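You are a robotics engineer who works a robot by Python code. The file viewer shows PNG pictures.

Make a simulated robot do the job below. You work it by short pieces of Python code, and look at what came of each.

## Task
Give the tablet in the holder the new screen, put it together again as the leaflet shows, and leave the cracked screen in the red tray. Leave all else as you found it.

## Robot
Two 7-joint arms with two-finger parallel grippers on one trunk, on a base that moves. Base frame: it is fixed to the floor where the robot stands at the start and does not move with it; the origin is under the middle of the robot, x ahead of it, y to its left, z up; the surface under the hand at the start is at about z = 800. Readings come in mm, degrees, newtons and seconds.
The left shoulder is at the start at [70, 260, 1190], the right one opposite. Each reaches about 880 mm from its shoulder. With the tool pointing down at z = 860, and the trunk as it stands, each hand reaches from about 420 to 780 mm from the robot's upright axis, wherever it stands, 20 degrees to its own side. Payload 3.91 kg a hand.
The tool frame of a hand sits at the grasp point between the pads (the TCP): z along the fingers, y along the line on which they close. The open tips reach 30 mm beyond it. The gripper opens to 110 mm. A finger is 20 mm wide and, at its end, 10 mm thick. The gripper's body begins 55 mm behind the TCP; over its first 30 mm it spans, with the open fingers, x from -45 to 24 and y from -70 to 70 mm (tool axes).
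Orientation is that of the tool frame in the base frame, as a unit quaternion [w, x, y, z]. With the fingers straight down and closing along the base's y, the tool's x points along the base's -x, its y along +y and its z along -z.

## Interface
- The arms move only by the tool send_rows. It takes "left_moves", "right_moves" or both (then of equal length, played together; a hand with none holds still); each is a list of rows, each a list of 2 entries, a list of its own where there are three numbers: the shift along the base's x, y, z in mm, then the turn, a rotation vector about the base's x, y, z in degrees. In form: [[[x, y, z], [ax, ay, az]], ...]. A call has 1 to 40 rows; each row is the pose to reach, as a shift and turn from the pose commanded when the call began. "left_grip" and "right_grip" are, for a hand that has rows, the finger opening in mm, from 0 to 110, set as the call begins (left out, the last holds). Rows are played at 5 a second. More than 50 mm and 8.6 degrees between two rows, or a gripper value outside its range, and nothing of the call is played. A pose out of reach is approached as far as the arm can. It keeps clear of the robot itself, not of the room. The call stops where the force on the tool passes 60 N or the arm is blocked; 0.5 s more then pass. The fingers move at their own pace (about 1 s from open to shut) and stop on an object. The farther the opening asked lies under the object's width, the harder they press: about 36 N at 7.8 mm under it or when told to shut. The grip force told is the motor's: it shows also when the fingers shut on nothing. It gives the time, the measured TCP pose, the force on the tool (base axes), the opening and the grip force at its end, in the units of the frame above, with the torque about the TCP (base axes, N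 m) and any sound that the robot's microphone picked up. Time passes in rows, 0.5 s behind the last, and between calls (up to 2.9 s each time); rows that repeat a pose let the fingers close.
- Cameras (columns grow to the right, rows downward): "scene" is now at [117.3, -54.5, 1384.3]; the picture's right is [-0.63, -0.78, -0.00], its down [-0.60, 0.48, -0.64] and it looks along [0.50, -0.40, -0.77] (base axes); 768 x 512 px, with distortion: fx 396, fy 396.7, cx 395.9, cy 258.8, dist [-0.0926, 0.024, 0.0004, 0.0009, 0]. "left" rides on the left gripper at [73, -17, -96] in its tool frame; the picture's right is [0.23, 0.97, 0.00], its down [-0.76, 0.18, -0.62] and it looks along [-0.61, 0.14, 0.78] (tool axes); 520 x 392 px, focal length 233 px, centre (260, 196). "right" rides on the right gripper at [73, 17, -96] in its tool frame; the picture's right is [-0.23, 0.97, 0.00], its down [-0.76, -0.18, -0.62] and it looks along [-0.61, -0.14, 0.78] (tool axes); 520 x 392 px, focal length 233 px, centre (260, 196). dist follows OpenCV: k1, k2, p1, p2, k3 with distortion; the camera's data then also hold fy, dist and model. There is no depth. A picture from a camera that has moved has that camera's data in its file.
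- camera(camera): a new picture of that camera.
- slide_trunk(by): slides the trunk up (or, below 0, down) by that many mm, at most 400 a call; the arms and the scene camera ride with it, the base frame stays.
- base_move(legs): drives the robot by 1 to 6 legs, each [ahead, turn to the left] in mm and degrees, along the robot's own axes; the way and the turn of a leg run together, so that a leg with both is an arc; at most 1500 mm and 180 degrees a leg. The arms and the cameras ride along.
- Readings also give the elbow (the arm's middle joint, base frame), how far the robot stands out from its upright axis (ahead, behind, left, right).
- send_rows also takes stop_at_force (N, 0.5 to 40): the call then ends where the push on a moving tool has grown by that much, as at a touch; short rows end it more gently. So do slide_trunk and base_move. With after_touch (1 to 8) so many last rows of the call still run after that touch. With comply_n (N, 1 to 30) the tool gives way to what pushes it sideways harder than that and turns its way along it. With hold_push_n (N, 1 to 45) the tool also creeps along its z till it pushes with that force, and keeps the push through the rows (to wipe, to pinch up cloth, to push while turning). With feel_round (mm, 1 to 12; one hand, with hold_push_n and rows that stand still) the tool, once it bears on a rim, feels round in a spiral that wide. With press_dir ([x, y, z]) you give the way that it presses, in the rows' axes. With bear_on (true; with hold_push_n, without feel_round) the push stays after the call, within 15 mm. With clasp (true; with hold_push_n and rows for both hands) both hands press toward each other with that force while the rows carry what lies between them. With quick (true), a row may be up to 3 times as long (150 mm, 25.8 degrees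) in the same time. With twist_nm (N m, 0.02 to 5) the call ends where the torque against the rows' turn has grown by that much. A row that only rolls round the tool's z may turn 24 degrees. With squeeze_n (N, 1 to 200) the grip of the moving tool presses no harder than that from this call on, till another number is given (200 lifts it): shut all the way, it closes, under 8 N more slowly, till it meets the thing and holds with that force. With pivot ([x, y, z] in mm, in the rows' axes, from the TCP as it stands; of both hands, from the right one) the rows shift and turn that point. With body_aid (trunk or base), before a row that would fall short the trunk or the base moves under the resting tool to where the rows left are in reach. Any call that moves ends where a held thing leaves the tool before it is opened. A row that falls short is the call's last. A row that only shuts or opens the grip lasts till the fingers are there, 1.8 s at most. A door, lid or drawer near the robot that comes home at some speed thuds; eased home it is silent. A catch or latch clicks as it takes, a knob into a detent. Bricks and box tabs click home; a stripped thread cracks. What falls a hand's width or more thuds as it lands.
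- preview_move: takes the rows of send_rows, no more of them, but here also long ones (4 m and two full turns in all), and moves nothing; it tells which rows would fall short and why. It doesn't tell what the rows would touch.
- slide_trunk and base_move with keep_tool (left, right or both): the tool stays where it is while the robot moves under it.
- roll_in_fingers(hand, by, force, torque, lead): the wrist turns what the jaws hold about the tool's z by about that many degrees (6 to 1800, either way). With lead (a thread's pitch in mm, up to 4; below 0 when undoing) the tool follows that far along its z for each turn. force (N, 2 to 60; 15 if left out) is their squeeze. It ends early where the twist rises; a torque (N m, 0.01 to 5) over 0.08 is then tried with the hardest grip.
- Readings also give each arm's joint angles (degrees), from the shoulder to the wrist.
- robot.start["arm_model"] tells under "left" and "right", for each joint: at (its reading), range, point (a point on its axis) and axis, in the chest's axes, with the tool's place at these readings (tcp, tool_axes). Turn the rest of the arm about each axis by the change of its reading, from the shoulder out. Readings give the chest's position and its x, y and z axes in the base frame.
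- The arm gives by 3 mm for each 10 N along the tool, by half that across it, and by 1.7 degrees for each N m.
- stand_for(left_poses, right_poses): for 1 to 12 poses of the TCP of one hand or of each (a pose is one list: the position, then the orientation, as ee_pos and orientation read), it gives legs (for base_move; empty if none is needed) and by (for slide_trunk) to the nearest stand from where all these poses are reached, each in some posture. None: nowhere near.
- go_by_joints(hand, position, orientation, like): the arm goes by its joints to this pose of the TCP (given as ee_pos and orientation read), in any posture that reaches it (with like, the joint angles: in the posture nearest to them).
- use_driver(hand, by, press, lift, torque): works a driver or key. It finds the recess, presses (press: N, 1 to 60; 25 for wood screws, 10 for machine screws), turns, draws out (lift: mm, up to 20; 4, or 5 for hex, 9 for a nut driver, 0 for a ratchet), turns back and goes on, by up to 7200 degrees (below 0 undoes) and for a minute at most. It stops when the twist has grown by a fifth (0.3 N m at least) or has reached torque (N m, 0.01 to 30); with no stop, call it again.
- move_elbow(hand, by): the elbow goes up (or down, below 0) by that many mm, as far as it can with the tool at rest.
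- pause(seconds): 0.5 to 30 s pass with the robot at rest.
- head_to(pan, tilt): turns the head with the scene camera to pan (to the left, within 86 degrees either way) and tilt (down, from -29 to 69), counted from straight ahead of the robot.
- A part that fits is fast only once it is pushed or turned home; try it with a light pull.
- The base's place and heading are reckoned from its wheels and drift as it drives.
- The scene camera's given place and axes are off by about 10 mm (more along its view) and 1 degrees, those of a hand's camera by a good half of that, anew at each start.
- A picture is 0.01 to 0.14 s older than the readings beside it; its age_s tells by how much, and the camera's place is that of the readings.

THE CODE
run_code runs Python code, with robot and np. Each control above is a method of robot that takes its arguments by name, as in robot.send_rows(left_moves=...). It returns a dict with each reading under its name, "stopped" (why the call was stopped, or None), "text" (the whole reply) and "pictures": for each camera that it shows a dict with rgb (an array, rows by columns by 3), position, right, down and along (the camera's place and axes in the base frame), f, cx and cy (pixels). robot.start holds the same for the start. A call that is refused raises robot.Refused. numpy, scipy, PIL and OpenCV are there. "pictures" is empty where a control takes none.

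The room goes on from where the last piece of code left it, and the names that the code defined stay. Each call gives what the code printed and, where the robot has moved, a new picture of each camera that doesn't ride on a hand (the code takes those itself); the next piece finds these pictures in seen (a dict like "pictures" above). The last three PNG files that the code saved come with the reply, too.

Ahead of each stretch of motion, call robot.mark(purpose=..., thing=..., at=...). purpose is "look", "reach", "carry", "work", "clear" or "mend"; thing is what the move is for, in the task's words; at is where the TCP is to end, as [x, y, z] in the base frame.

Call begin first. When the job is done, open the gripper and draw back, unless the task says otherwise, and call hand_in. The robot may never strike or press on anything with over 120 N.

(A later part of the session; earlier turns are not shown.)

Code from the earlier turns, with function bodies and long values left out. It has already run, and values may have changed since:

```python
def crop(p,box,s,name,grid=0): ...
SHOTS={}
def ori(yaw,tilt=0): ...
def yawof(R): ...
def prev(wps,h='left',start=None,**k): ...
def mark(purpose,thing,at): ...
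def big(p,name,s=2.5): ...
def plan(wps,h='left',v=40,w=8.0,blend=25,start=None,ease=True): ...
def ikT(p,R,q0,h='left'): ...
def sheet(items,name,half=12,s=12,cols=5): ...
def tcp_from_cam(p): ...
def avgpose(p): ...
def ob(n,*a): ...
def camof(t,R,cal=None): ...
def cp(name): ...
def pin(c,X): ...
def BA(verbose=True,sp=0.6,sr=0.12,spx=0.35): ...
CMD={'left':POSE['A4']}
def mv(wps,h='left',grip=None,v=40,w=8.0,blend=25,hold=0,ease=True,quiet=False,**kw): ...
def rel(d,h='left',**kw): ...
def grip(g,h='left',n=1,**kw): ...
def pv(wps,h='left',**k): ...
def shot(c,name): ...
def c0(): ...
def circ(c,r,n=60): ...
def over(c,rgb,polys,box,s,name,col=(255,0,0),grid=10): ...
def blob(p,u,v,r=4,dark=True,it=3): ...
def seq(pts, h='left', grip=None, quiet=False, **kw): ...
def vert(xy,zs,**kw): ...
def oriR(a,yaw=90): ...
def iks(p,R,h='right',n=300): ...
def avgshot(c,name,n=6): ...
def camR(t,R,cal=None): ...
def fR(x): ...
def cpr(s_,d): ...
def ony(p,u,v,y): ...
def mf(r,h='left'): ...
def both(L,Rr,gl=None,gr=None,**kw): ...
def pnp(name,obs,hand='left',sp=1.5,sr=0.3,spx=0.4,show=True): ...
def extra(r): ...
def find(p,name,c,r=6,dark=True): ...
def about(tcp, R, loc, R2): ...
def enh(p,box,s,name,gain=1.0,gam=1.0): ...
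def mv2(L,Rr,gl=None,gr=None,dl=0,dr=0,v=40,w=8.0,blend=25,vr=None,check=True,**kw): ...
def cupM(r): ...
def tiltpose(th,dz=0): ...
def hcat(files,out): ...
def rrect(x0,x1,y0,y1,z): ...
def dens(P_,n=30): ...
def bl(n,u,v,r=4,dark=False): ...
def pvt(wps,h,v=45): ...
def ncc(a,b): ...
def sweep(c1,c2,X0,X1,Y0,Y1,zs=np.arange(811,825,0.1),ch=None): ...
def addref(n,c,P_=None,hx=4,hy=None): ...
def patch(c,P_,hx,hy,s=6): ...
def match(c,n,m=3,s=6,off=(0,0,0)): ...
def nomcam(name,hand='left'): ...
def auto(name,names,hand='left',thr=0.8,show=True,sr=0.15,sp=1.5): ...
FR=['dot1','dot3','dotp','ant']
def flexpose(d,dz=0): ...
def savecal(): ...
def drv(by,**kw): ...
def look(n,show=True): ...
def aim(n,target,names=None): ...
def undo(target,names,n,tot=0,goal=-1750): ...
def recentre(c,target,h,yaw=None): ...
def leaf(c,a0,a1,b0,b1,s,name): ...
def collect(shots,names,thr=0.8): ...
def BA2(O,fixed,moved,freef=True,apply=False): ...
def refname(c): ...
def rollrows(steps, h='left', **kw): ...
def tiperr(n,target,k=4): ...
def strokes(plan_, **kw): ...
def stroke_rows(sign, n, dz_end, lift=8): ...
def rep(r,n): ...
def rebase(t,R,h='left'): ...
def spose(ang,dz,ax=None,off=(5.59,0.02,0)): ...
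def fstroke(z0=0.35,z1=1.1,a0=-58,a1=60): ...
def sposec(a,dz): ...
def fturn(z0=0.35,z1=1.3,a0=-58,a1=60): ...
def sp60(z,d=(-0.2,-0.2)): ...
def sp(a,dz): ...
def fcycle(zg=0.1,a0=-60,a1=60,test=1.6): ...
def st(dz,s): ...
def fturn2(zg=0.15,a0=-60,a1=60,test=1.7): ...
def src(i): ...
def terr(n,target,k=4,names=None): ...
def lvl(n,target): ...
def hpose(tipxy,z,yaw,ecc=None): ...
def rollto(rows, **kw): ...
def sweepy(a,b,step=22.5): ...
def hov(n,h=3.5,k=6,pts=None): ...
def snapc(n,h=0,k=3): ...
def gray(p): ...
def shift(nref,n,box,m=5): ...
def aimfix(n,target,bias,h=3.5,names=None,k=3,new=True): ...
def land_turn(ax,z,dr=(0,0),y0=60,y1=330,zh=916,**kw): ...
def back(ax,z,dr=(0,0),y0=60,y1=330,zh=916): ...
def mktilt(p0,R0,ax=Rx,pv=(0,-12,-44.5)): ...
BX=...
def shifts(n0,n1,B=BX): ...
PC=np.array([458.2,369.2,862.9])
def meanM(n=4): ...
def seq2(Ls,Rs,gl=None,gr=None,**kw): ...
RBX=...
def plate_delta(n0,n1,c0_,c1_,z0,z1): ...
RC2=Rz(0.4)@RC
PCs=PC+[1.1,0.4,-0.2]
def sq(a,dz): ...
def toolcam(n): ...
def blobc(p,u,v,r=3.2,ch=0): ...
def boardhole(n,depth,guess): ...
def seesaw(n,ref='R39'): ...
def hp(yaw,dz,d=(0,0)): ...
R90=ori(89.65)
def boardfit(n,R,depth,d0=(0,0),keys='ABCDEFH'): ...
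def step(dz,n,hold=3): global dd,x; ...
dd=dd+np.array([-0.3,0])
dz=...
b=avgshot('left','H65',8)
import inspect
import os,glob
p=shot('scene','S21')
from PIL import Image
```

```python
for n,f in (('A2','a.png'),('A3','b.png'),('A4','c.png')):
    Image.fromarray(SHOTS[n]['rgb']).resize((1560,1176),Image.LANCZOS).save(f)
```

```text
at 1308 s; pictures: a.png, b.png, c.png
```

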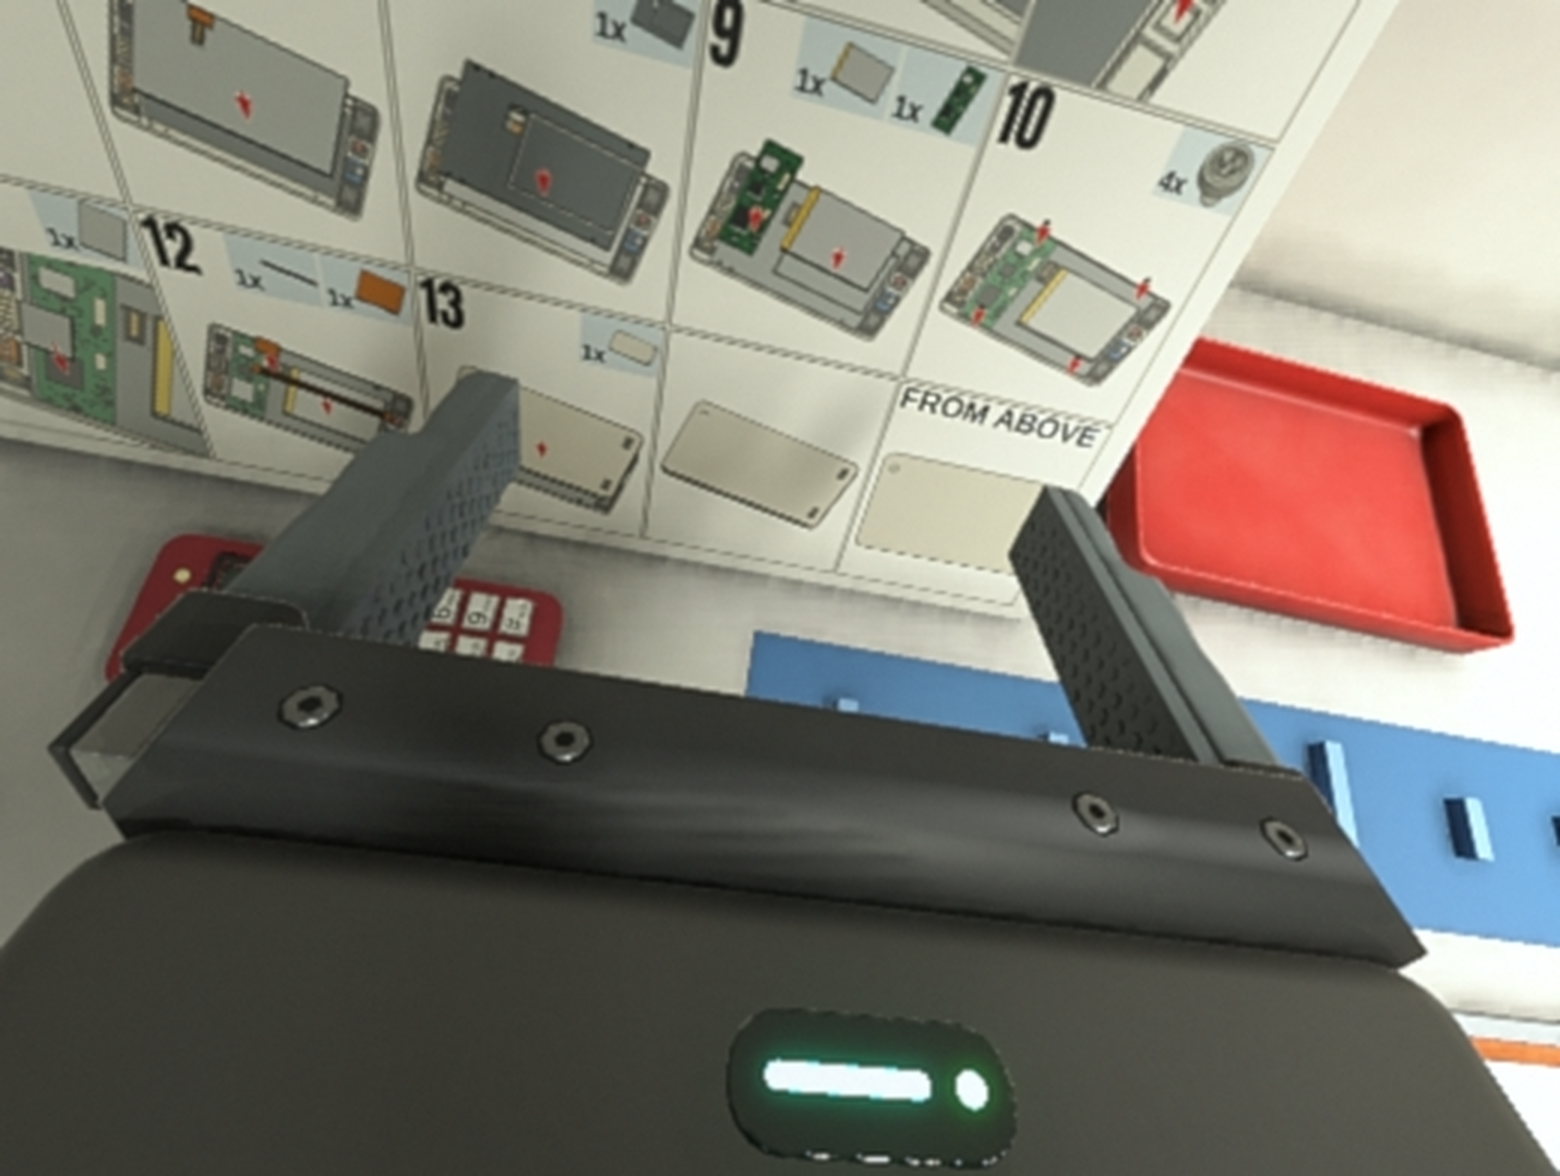

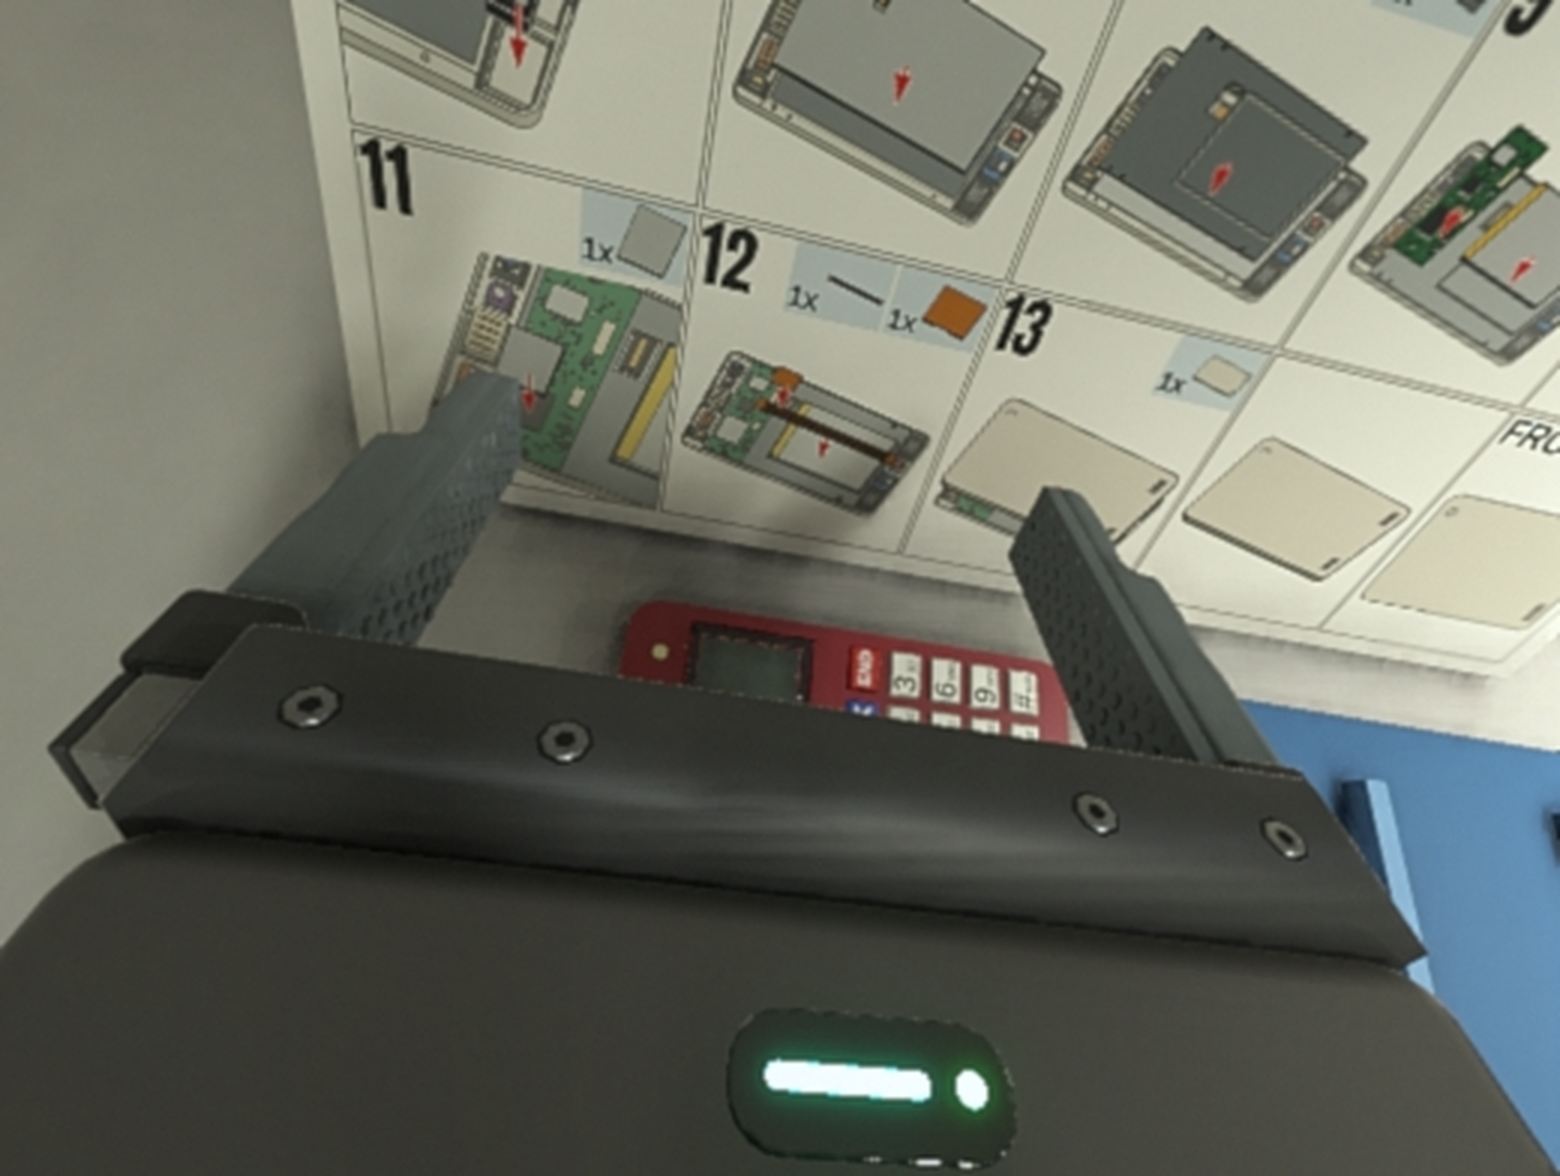

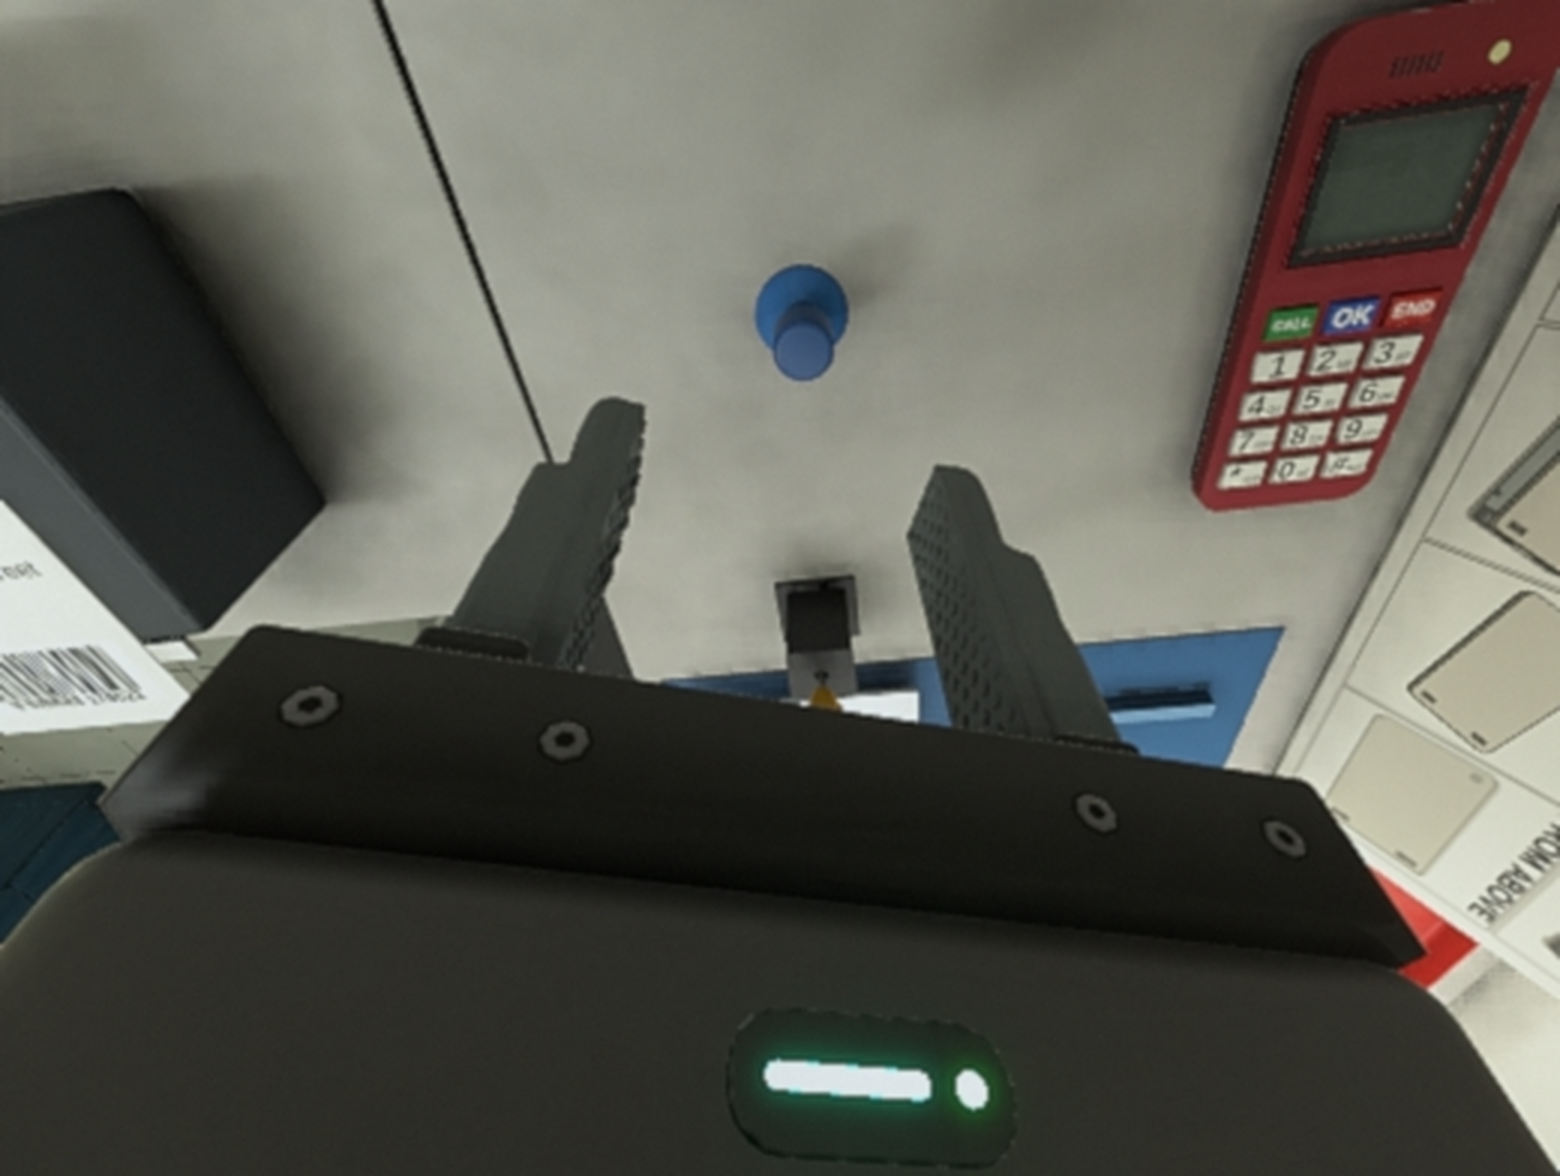

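```python
n=150
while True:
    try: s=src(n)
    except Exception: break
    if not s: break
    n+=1
print(n)
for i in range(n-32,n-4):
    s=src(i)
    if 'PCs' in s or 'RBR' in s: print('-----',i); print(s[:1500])
```

```text
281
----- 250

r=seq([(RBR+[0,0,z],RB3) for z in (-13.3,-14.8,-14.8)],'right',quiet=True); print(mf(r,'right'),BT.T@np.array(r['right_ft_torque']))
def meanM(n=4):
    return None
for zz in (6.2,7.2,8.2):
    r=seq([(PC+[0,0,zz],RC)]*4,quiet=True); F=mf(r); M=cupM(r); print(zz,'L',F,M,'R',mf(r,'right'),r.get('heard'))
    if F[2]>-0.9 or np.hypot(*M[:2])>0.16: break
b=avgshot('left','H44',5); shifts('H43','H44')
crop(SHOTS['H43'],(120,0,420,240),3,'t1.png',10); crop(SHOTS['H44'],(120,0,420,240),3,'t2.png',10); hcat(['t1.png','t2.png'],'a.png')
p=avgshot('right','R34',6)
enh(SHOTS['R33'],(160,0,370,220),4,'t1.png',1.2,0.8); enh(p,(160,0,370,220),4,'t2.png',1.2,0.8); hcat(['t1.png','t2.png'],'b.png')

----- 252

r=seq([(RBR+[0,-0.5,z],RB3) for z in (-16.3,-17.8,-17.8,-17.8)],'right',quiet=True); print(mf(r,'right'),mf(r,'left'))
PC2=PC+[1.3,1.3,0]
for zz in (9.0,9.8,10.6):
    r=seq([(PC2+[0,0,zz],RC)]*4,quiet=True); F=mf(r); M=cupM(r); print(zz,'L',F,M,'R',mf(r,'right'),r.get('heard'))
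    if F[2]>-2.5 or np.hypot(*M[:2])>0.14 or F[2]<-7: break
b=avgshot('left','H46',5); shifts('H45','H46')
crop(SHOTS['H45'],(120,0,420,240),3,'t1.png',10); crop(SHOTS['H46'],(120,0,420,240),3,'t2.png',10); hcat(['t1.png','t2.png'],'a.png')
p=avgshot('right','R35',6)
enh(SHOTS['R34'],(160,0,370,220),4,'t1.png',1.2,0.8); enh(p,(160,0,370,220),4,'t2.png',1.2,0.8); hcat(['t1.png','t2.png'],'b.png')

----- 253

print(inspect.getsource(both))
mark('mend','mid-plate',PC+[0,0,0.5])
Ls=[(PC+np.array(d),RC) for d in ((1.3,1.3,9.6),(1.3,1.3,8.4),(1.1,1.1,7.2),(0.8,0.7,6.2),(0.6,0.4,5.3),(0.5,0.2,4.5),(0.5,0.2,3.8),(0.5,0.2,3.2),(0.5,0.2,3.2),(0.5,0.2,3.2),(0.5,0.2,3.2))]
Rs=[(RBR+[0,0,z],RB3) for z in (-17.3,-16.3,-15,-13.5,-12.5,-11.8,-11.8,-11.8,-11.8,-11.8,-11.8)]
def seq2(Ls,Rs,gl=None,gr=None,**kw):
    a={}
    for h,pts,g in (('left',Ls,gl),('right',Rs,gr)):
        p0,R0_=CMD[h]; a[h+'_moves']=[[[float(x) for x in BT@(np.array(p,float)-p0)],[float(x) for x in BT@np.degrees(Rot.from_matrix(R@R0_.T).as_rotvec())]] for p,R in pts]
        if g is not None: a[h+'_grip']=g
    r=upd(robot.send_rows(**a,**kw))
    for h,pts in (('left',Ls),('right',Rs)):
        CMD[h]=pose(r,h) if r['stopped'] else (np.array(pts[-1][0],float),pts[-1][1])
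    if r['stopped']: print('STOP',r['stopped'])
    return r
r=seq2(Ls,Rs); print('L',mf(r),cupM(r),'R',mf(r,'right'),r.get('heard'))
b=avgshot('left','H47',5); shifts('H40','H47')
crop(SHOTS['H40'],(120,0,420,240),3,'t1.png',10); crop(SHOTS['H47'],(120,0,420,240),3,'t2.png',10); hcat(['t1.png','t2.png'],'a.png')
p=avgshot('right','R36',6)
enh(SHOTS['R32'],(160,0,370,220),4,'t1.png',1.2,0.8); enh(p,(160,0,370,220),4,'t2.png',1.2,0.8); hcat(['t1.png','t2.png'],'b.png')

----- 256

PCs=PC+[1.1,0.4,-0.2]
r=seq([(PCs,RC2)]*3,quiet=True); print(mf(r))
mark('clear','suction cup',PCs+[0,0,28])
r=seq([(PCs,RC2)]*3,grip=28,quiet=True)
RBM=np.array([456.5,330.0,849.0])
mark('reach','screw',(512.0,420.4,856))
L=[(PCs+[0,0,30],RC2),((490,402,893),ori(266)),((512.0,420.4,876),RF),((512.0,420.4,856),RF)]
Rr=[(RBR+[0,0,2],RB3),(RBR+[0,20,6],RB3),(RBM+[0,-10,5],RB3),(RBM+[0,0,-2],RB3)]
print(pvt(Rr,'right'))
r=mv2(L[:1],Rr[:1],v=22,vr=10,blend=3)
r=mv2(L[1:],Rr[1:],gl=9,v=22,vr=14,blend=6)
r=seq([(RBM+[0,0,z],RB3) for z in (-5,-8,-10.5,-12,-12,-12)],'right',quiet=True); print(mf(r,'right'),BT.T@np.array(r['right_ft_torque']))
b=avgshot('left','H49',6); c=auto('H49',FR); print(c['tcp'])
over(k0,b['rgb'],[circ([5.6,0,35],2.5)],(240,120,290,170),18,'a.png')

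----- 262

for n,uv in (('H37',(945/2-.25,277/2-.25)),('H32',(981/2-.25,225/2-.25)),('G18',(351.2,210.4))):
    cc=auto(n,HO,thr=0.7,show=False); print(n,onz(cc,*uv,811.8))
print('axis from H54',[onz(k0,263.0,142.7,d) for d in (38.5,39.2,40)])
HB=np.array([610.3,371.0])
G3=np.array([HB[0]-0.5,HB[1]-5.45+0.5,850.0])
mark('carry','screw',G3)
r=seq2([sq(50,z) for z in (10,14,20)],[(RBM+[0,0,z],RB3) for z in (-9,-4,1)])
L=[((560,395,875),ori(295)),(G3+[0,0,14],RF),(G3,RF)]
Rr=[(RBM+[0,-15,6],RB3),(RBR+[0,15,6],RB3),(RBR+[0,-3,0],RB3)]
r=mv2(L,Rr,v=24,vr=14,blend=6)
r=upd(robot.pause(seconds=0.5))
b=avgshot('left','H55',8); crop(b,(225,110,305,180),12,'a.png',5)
at 1308 s; pictures: none, as the robot has not moved
```

```python
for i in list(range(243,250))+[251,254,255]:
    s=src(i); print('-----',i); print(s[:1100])
print(PC,PCs,BX,RBX)
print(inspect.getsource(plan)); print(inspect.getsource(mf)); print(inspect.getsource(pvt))
Image.fromarray(SHOTS['H48']['rgb']).resize((1560,1176),Image.LANCZOS).save('a.png')
Image.fromarray(SHOTS['R47']['rgb']).resize((1560,1176),Image.LANCZOS).save('b.png')
```

```text
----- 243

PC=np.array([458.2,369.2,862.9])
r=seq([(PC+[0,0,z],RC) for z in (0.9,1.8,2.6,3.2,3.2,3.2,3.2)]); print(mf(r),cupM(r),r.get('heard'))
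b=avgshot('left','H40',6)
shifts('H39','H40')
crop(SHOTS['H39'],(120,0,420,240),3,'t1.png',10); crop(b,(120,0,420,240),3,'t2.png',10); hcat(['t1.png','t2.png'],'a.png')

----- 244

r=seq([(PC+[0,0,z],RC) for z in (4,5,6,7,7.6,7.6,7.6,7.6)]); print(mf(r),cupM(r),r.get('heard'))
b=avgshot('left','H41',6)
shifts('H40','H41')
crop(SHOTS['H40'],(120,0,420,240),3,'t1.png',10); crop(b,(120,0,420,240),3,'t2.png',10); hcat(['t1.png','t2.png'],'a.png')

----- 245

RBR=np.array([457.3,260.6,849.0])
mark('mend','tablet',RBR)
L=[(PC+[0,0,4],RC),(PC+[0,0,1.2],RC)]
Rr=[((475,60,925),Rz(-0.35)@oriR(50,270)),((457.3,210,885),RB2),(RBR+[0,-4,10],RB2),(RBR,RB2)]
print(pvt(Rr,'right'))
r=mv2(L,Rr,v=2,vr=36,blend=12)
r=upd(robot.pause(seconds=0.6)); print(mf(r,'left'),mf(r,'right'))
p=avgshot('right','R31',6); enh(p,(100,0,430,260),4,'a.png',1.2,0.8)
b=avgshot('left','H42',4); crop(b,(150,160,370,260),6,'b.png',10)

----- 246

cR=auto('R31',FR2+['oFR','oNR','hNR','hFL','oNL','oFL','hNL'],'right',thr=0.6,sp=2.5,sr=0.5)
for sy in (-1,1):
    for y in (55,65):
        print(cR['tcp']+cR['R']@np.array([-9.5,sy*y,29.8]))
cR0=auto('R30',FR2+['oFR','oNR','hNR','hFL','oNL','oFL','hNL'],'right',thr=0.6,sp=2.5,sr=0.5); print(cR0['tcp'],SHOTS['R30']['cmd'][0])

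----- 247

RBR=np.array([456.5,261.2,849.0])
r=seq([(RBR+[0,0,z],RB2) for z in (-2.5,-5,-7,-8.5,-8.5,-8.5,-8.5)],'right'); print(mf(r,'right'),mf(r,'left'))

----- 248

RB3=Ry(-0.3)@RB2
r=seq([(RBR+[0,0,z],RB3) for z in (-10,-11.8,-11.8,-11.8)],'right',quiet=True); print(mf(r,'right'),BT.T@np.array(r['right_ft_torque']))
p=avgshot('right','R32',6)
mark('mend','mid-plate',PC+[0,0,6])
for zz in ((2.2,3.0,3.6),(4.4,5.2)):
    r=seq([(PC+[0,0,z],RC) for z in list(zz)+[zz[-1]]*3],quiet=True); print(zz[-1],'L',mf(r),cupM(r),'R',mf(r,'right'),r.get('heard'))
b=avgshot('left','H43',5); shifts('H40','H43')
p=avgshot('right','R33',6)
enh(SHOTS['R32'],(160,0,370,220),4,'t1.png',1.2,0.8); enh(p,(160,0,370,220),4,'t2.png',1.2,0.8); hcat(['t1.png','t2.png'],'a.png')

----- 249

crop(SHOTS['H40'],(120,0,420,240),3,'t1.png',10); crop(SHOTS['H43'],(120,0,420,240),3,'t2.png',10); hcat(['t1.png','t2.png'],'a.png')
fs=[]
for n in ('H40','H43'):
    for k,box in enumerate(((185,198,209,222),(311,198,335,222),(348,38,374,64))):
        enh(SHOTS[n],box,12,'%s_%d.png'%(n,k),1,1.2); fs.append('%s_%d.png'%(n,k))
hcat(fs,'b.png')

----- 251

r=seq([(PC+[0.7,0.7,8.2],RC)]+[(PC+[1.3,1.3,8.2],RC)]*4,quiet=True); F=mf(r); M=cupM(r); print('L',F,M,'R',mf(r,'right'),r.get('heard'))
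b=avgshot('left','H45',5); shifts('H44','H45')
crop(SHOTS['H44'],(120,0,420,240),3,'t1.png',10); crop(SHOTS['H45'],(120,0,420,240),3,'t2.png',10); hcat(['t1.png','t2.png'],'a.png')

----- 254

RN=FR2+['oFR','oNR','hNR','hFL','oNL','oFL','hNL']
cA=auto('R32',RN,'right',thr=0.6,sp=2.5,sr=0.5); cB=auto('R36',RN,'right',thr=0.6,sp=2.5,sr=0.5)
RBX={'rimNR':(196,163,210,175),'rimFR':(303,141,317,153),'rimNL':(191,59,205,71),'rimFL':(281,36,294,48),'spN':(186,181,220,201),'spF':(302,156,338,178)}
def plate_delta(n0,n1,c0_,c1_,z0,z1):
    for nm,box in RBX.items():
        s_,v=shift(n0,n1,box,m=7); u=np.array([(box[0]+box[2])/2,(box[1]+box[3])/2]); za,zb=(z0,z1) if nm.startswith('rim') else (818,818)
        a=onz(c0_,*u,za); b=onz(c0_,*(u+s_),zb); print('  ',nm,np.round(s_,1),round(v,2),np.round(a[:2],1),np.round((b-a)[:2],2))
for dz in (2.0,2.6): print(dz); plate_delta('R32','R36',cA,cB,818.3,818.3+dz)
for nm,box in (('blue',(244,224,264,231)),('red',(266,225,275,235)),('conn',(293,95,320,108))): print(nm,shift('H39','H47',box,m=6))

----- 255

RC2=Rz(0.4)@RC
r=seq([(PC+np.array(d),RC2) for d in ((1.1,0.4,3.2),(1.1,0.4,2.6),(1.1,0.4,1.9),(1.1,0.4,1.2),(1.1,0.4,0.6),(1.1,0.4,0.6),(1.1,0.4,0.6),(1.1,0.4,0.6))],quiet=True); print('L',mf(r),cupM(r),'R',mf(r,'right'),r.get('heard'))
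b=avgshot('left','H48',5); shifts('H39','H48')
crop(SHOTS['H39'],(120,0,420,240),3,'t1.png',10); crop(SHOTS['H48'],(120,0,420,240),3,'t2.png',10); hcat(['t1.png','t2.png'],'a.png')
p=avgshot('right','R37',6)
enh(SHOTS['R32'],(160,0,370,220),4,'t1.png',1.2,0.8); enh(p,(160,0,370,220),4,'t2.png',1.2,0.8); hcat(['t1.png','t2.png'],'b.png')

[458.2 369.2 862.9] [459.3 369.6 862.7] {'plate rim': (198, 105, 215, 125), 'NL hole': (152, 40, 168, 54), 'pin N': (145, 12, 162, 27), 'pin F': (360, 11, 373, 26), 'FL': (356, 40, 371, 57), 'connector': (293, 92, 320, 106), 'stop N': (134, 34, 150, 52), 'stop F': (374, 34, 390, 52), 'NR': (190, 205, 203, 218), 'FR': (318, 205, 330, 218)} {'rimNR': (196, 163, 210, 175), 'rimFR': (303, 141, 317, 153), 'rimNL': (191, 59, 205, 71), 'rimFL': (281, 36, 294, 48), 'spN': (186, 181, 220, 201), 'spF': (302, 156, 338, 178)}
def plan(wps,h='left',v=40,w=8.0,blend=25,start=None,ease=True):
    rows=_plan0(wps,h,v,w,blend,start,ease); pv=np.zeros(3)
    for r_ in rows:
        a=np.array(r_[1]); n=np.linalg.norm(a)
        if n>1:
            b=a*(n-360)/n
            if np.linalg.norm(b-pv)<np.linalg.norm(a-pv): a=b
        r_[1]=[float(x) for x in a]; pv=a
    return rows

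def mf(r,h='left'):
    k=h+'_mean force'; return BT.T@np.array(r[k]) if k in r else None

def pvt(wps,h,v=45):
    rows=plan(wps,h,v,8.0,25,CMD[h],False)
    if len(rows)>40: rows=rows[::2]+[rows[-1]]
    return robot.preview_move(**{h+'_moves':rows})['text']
at 1308 s; pictures: a.png, b.png
```

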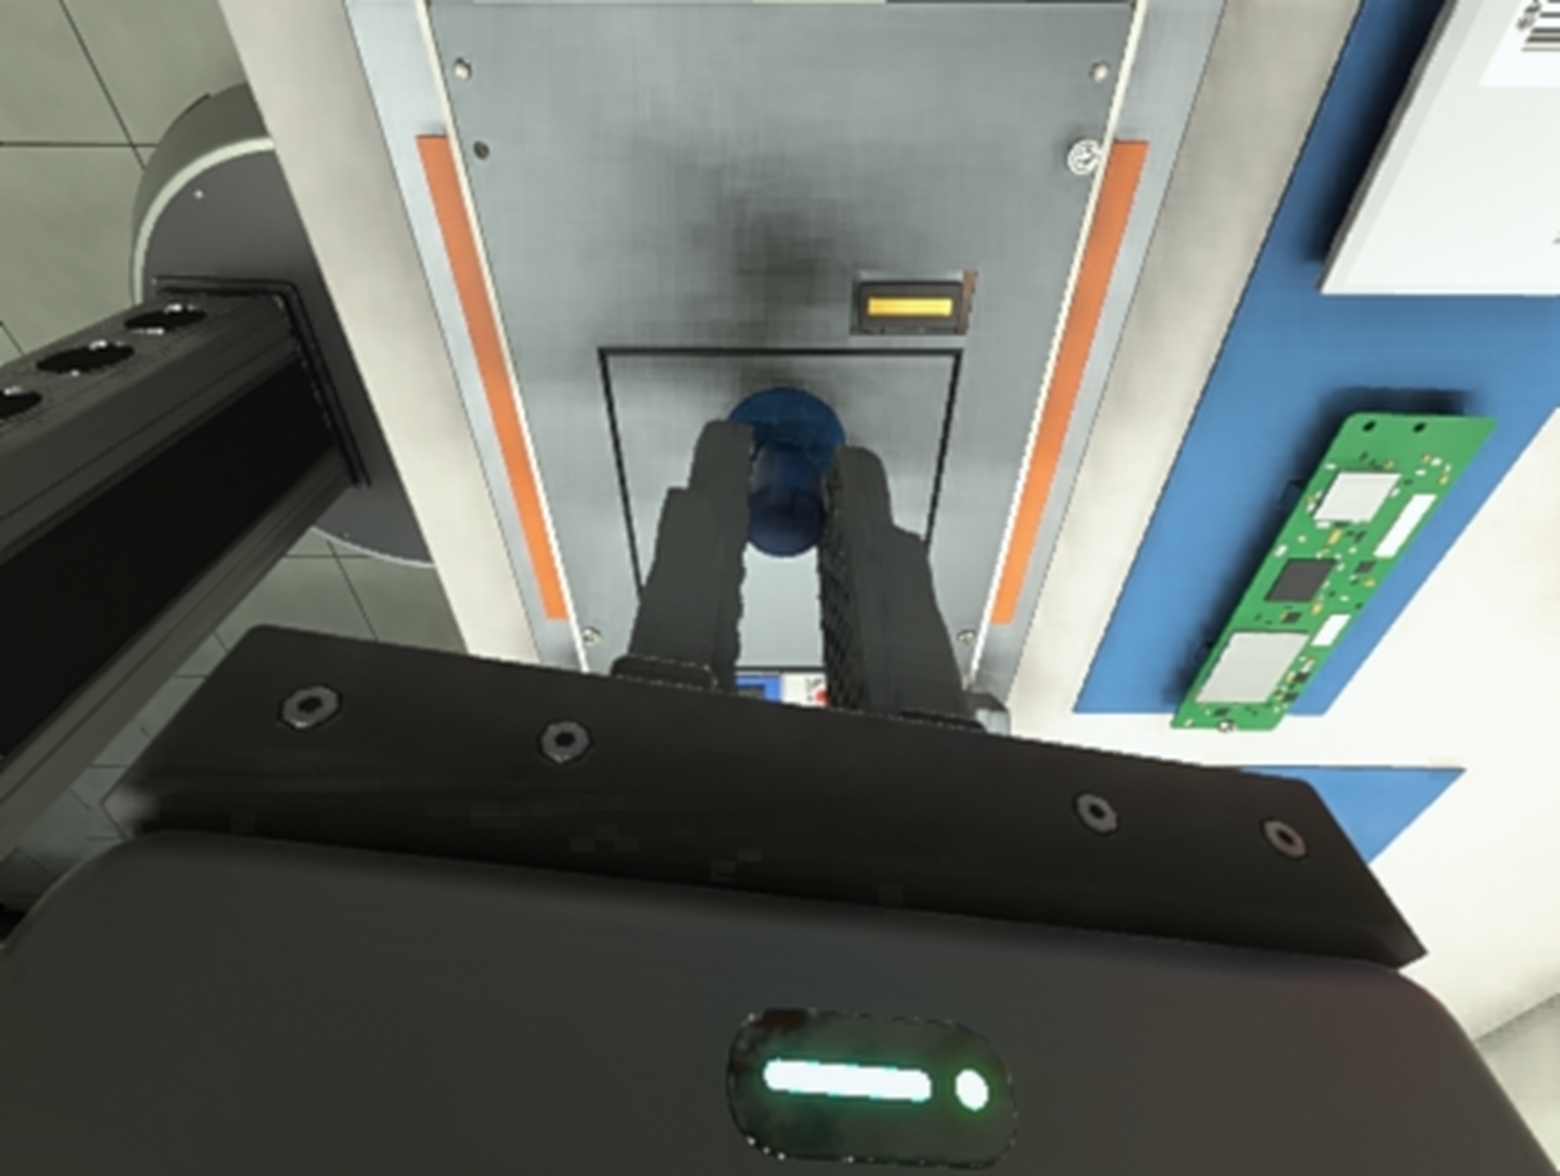

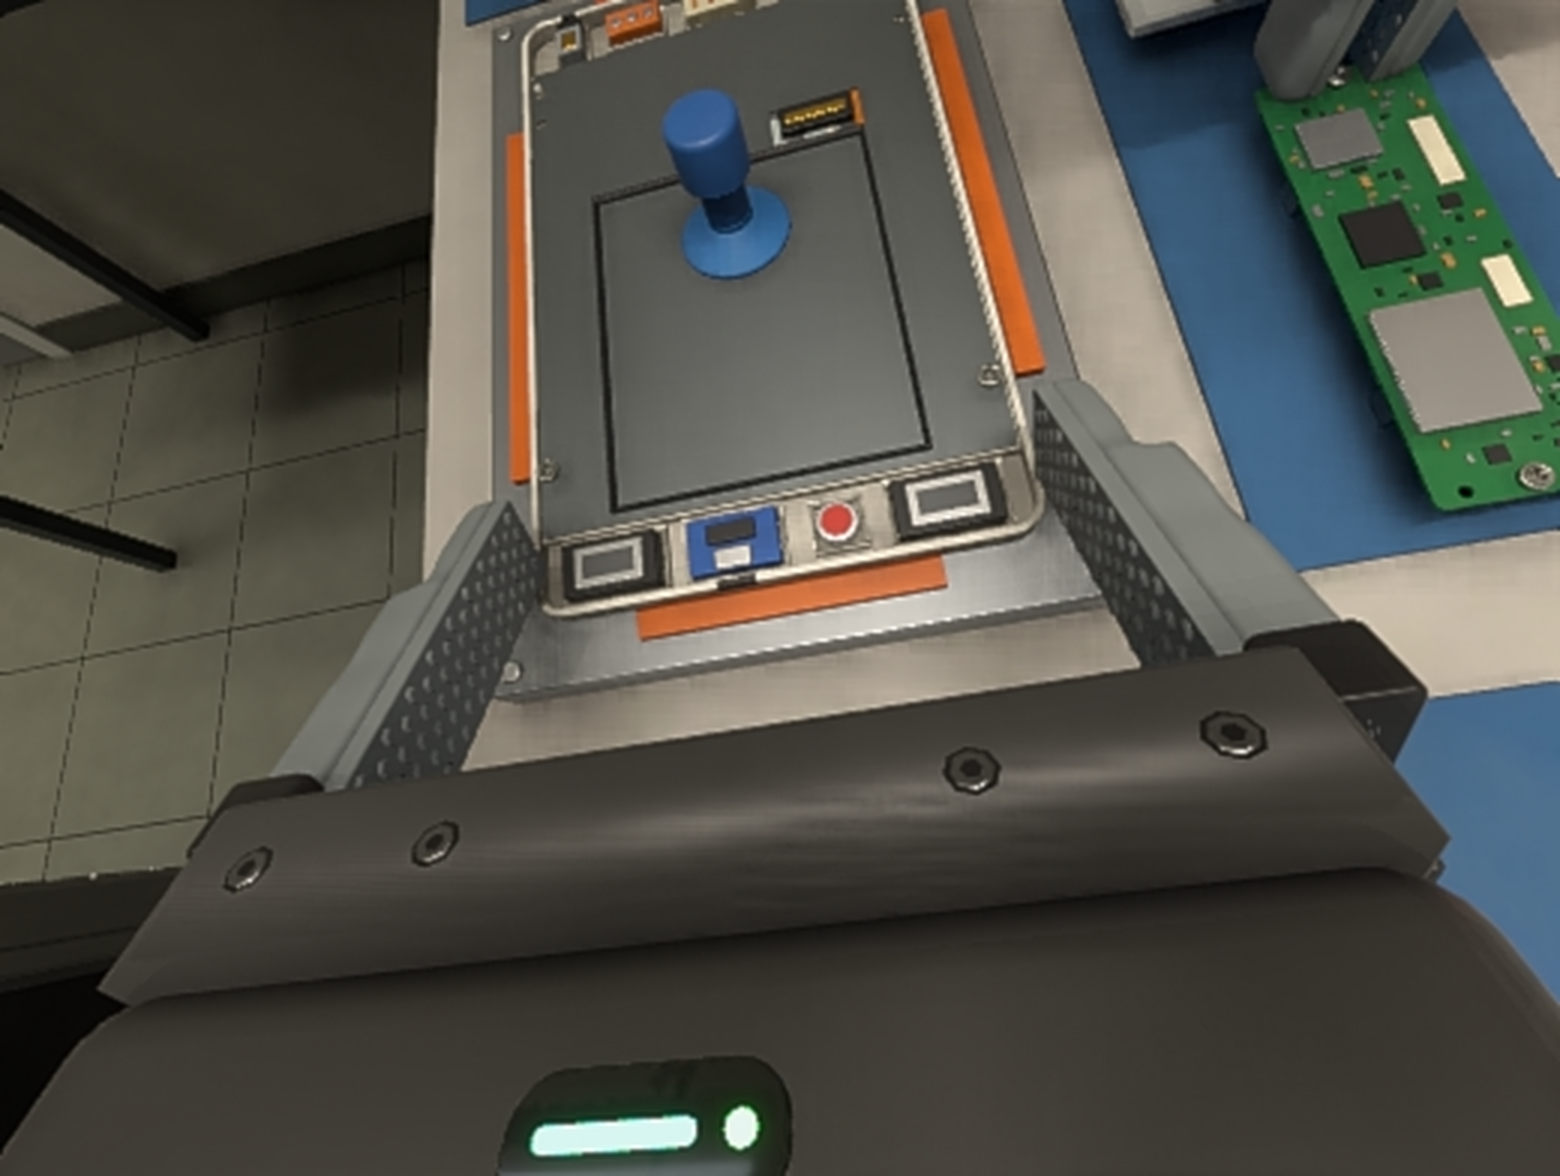

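```python
p0,R0_=CMD['left']
mark('clear','screw',p0+[0,0,14])
r=mv([(p0+[0,0,14],R0_)],v=6,blend=2,quiet=True)
mark('reach','suction cup',PCs)
W=[(p0+[-8,0,34],ori(100)),((540,372,900),ori(178)),(PCs+[4,0,38],ori(250)),(PCs+[0,0,28],RC2)]
print(pvt(W,'left'))
r=mv(W,grip=28,v=25,blend=12,hold=1)
b=avgshot('left','I1',4); Image.fromarray(b['rgb']).resize((1560,1176),Image.LANCZOS).save('a.png')
c=auto('I1',FR); print(c['tcp'])
p=avgshot('right','R48',4); enh(p,(380,0,520,190),6,'b.png',1.1,0.9)
```

```text
every row is in reach
t=1313.9 left T=[458.87 368.33 891.  ] yaw=257.4 z=[0.002, -0.0, -1.0] F=[0.69 0.88 0.2 ] M=[-0.0, -0.02, 0.0] w=28.1 gf=0.0 q=[84.6, 38.6, -111.5, 116.8, -69.2, -14.8, 66.1] stop=None
   left joints allow a turn about the tool's z of: [240.0, -100.0]
   meas-cmd [-0.43 -1.27  0.3 ] [-0.02 -0.11  0.04]
I1 camTCP-cmd [ 0.65 -1.65 -1.22] [-0.06 -0.02  0.03]
I1 true-cmd [0. 0. 0. 0. 0. 0.] res px {}
[459.3 369.6 890.7]
at 1314 s; pictures: scene, a.png, b.png
```

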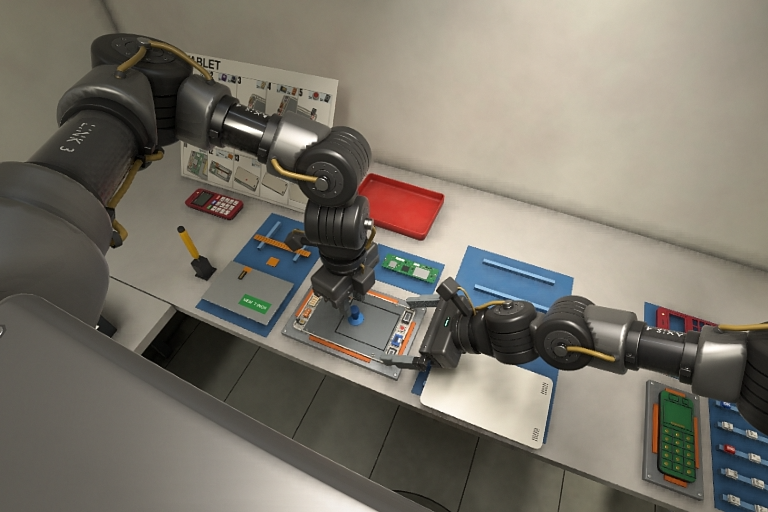

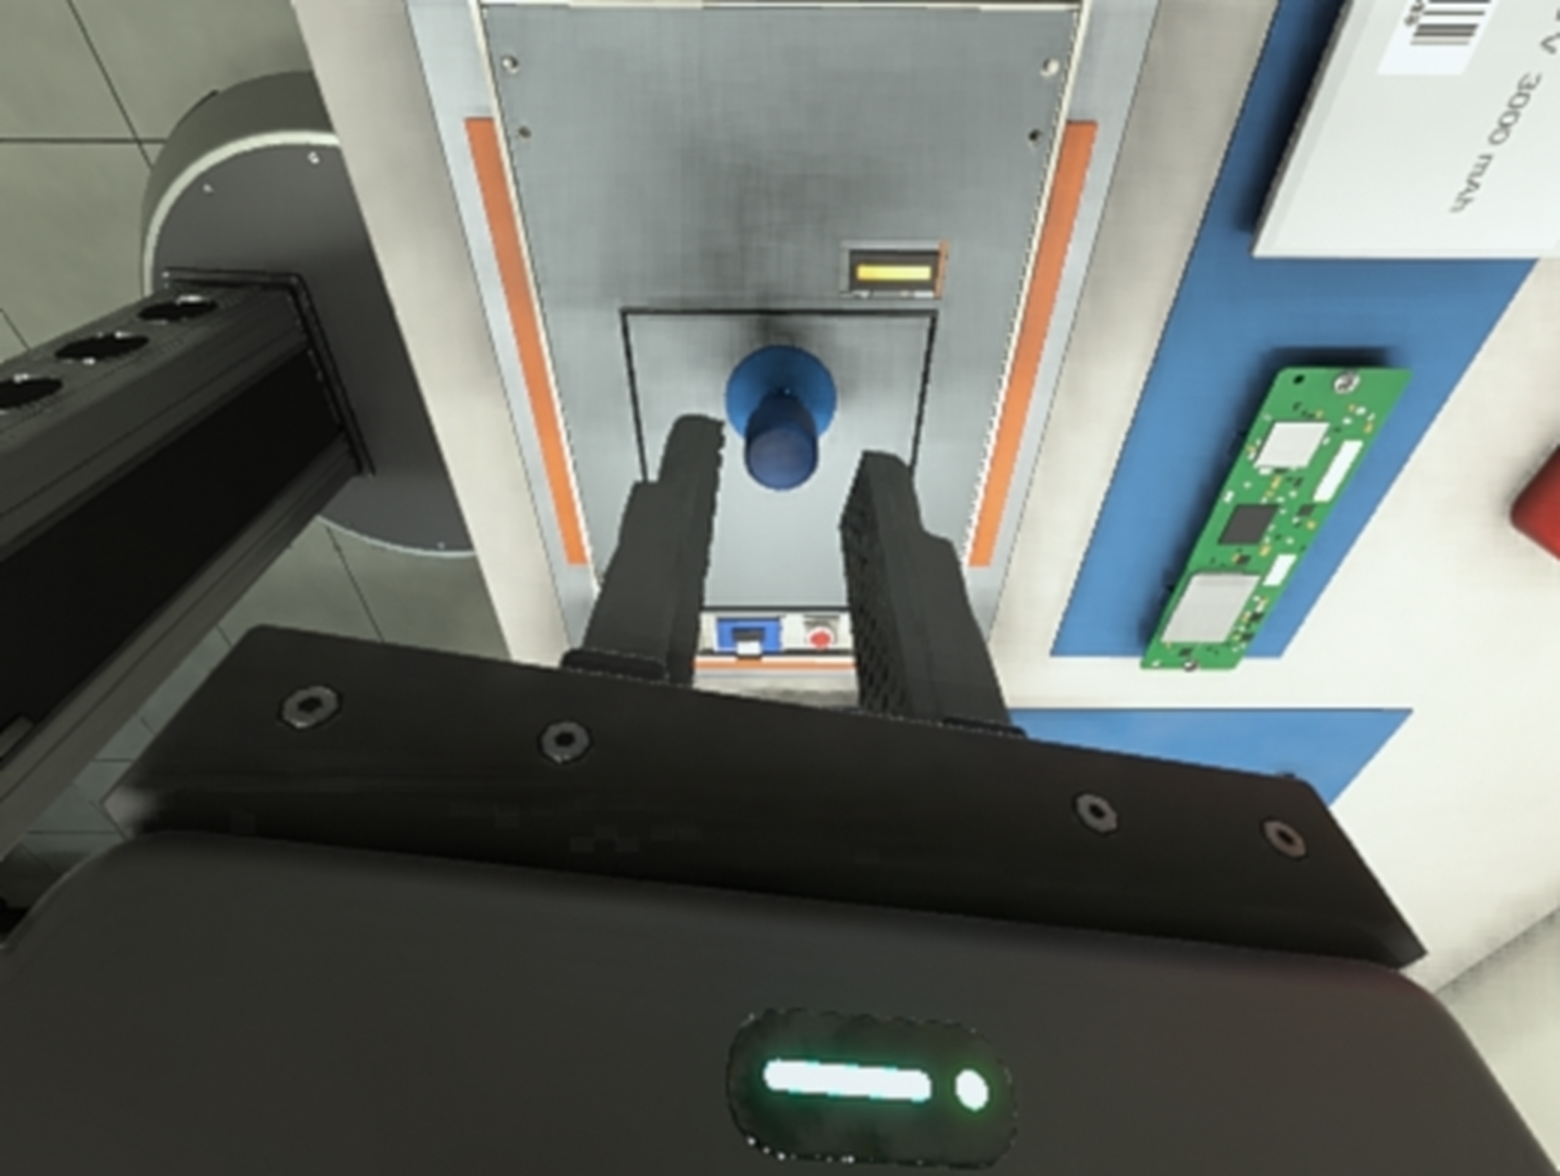

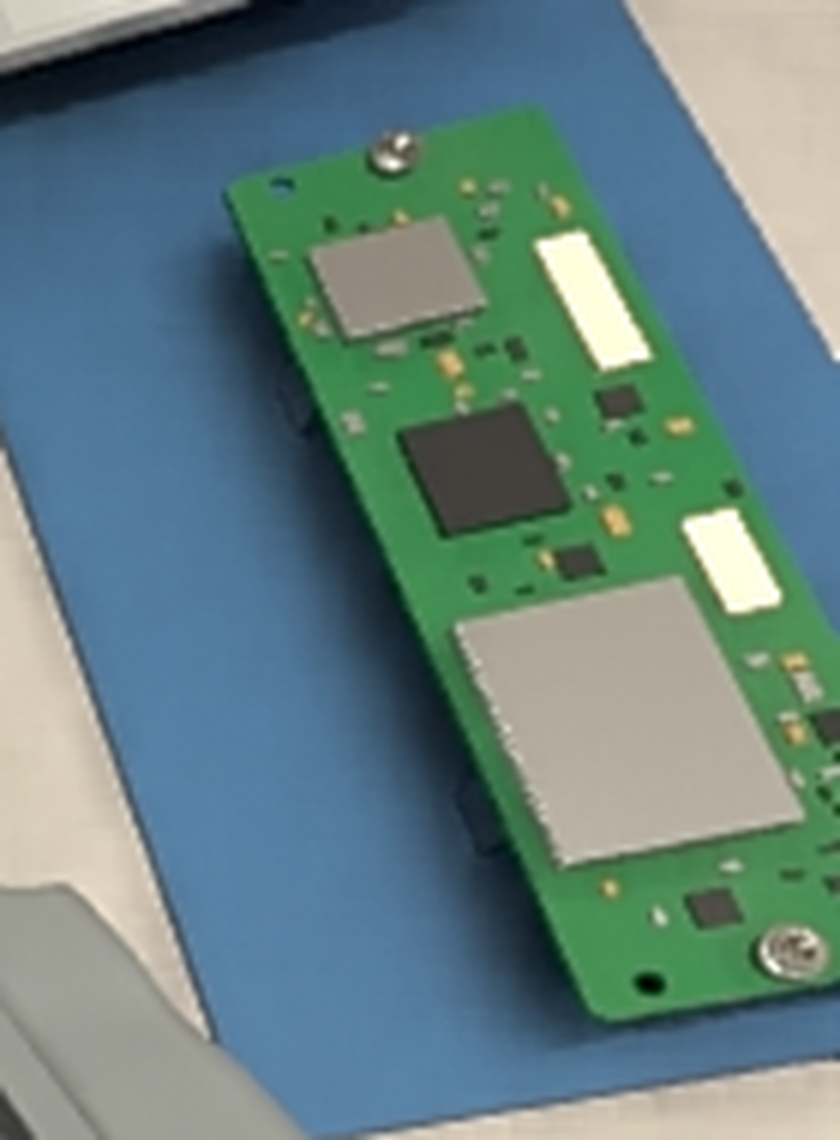

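```python
r=mv([(PCs+[0,0,0.3],RC2)],v=12,blend=2,hold=2)
b=avgshot('left','I2',5); shifts('H48','I2'); print(SHOTS['H48']['tcp'],b['tcp'])
crop(SHOTS['H48'],(120,0,420,240),3,'t1.png',10); crop(b,(120,0,420,240),3,'t2.png',10); hcat(['t1.png','t2.png'],'a.png')
```

```text
t=1315.0 left T=[458.2  368.56 861.2 ] yaw=257.4 z=[0.0, 0.0, -1.0] F=[ 0.88 -1.2  -0.5 ] M=[0.01, 0.02, -0.04] w=28.1 gf=0.0 q=[81.0, 38.0, -112.1, 113.3, -66.8, -17.2, 62.9] stop=None
   left joints allow a turn about the tool's z of: [240.0, -110.0]
   meas-cmd [-1.1  -1.04 -1.8 ] [0.   0.   0.04]
I2 camTCP-cmd [ 0.52 -2.4  -2.18] [-0.09 -0.02 -0.03]
  plate rim      [-0.5  2.5] 0.97
  NL hole        [-1.   2.8] 0.81
  pin N          [-1.7  2.5] 0.82
  pin F          [0.  2.5] 0.9
  FL             [ 2.3 -5.8] 0.49
  connector      [0. 3.] 0.99
  stop N         [-1.8  2.2] 0.98
  stop F         [0.7 0.8] 0.98
  NR             [-1.2  0.3] 0.59
  FR             [ 1.8 -6. ] 0.72
[459.73 367.03 865.3 ] [458.2  368.56 861.2 ]
at 1315 s; pictures: scene, a.png
```

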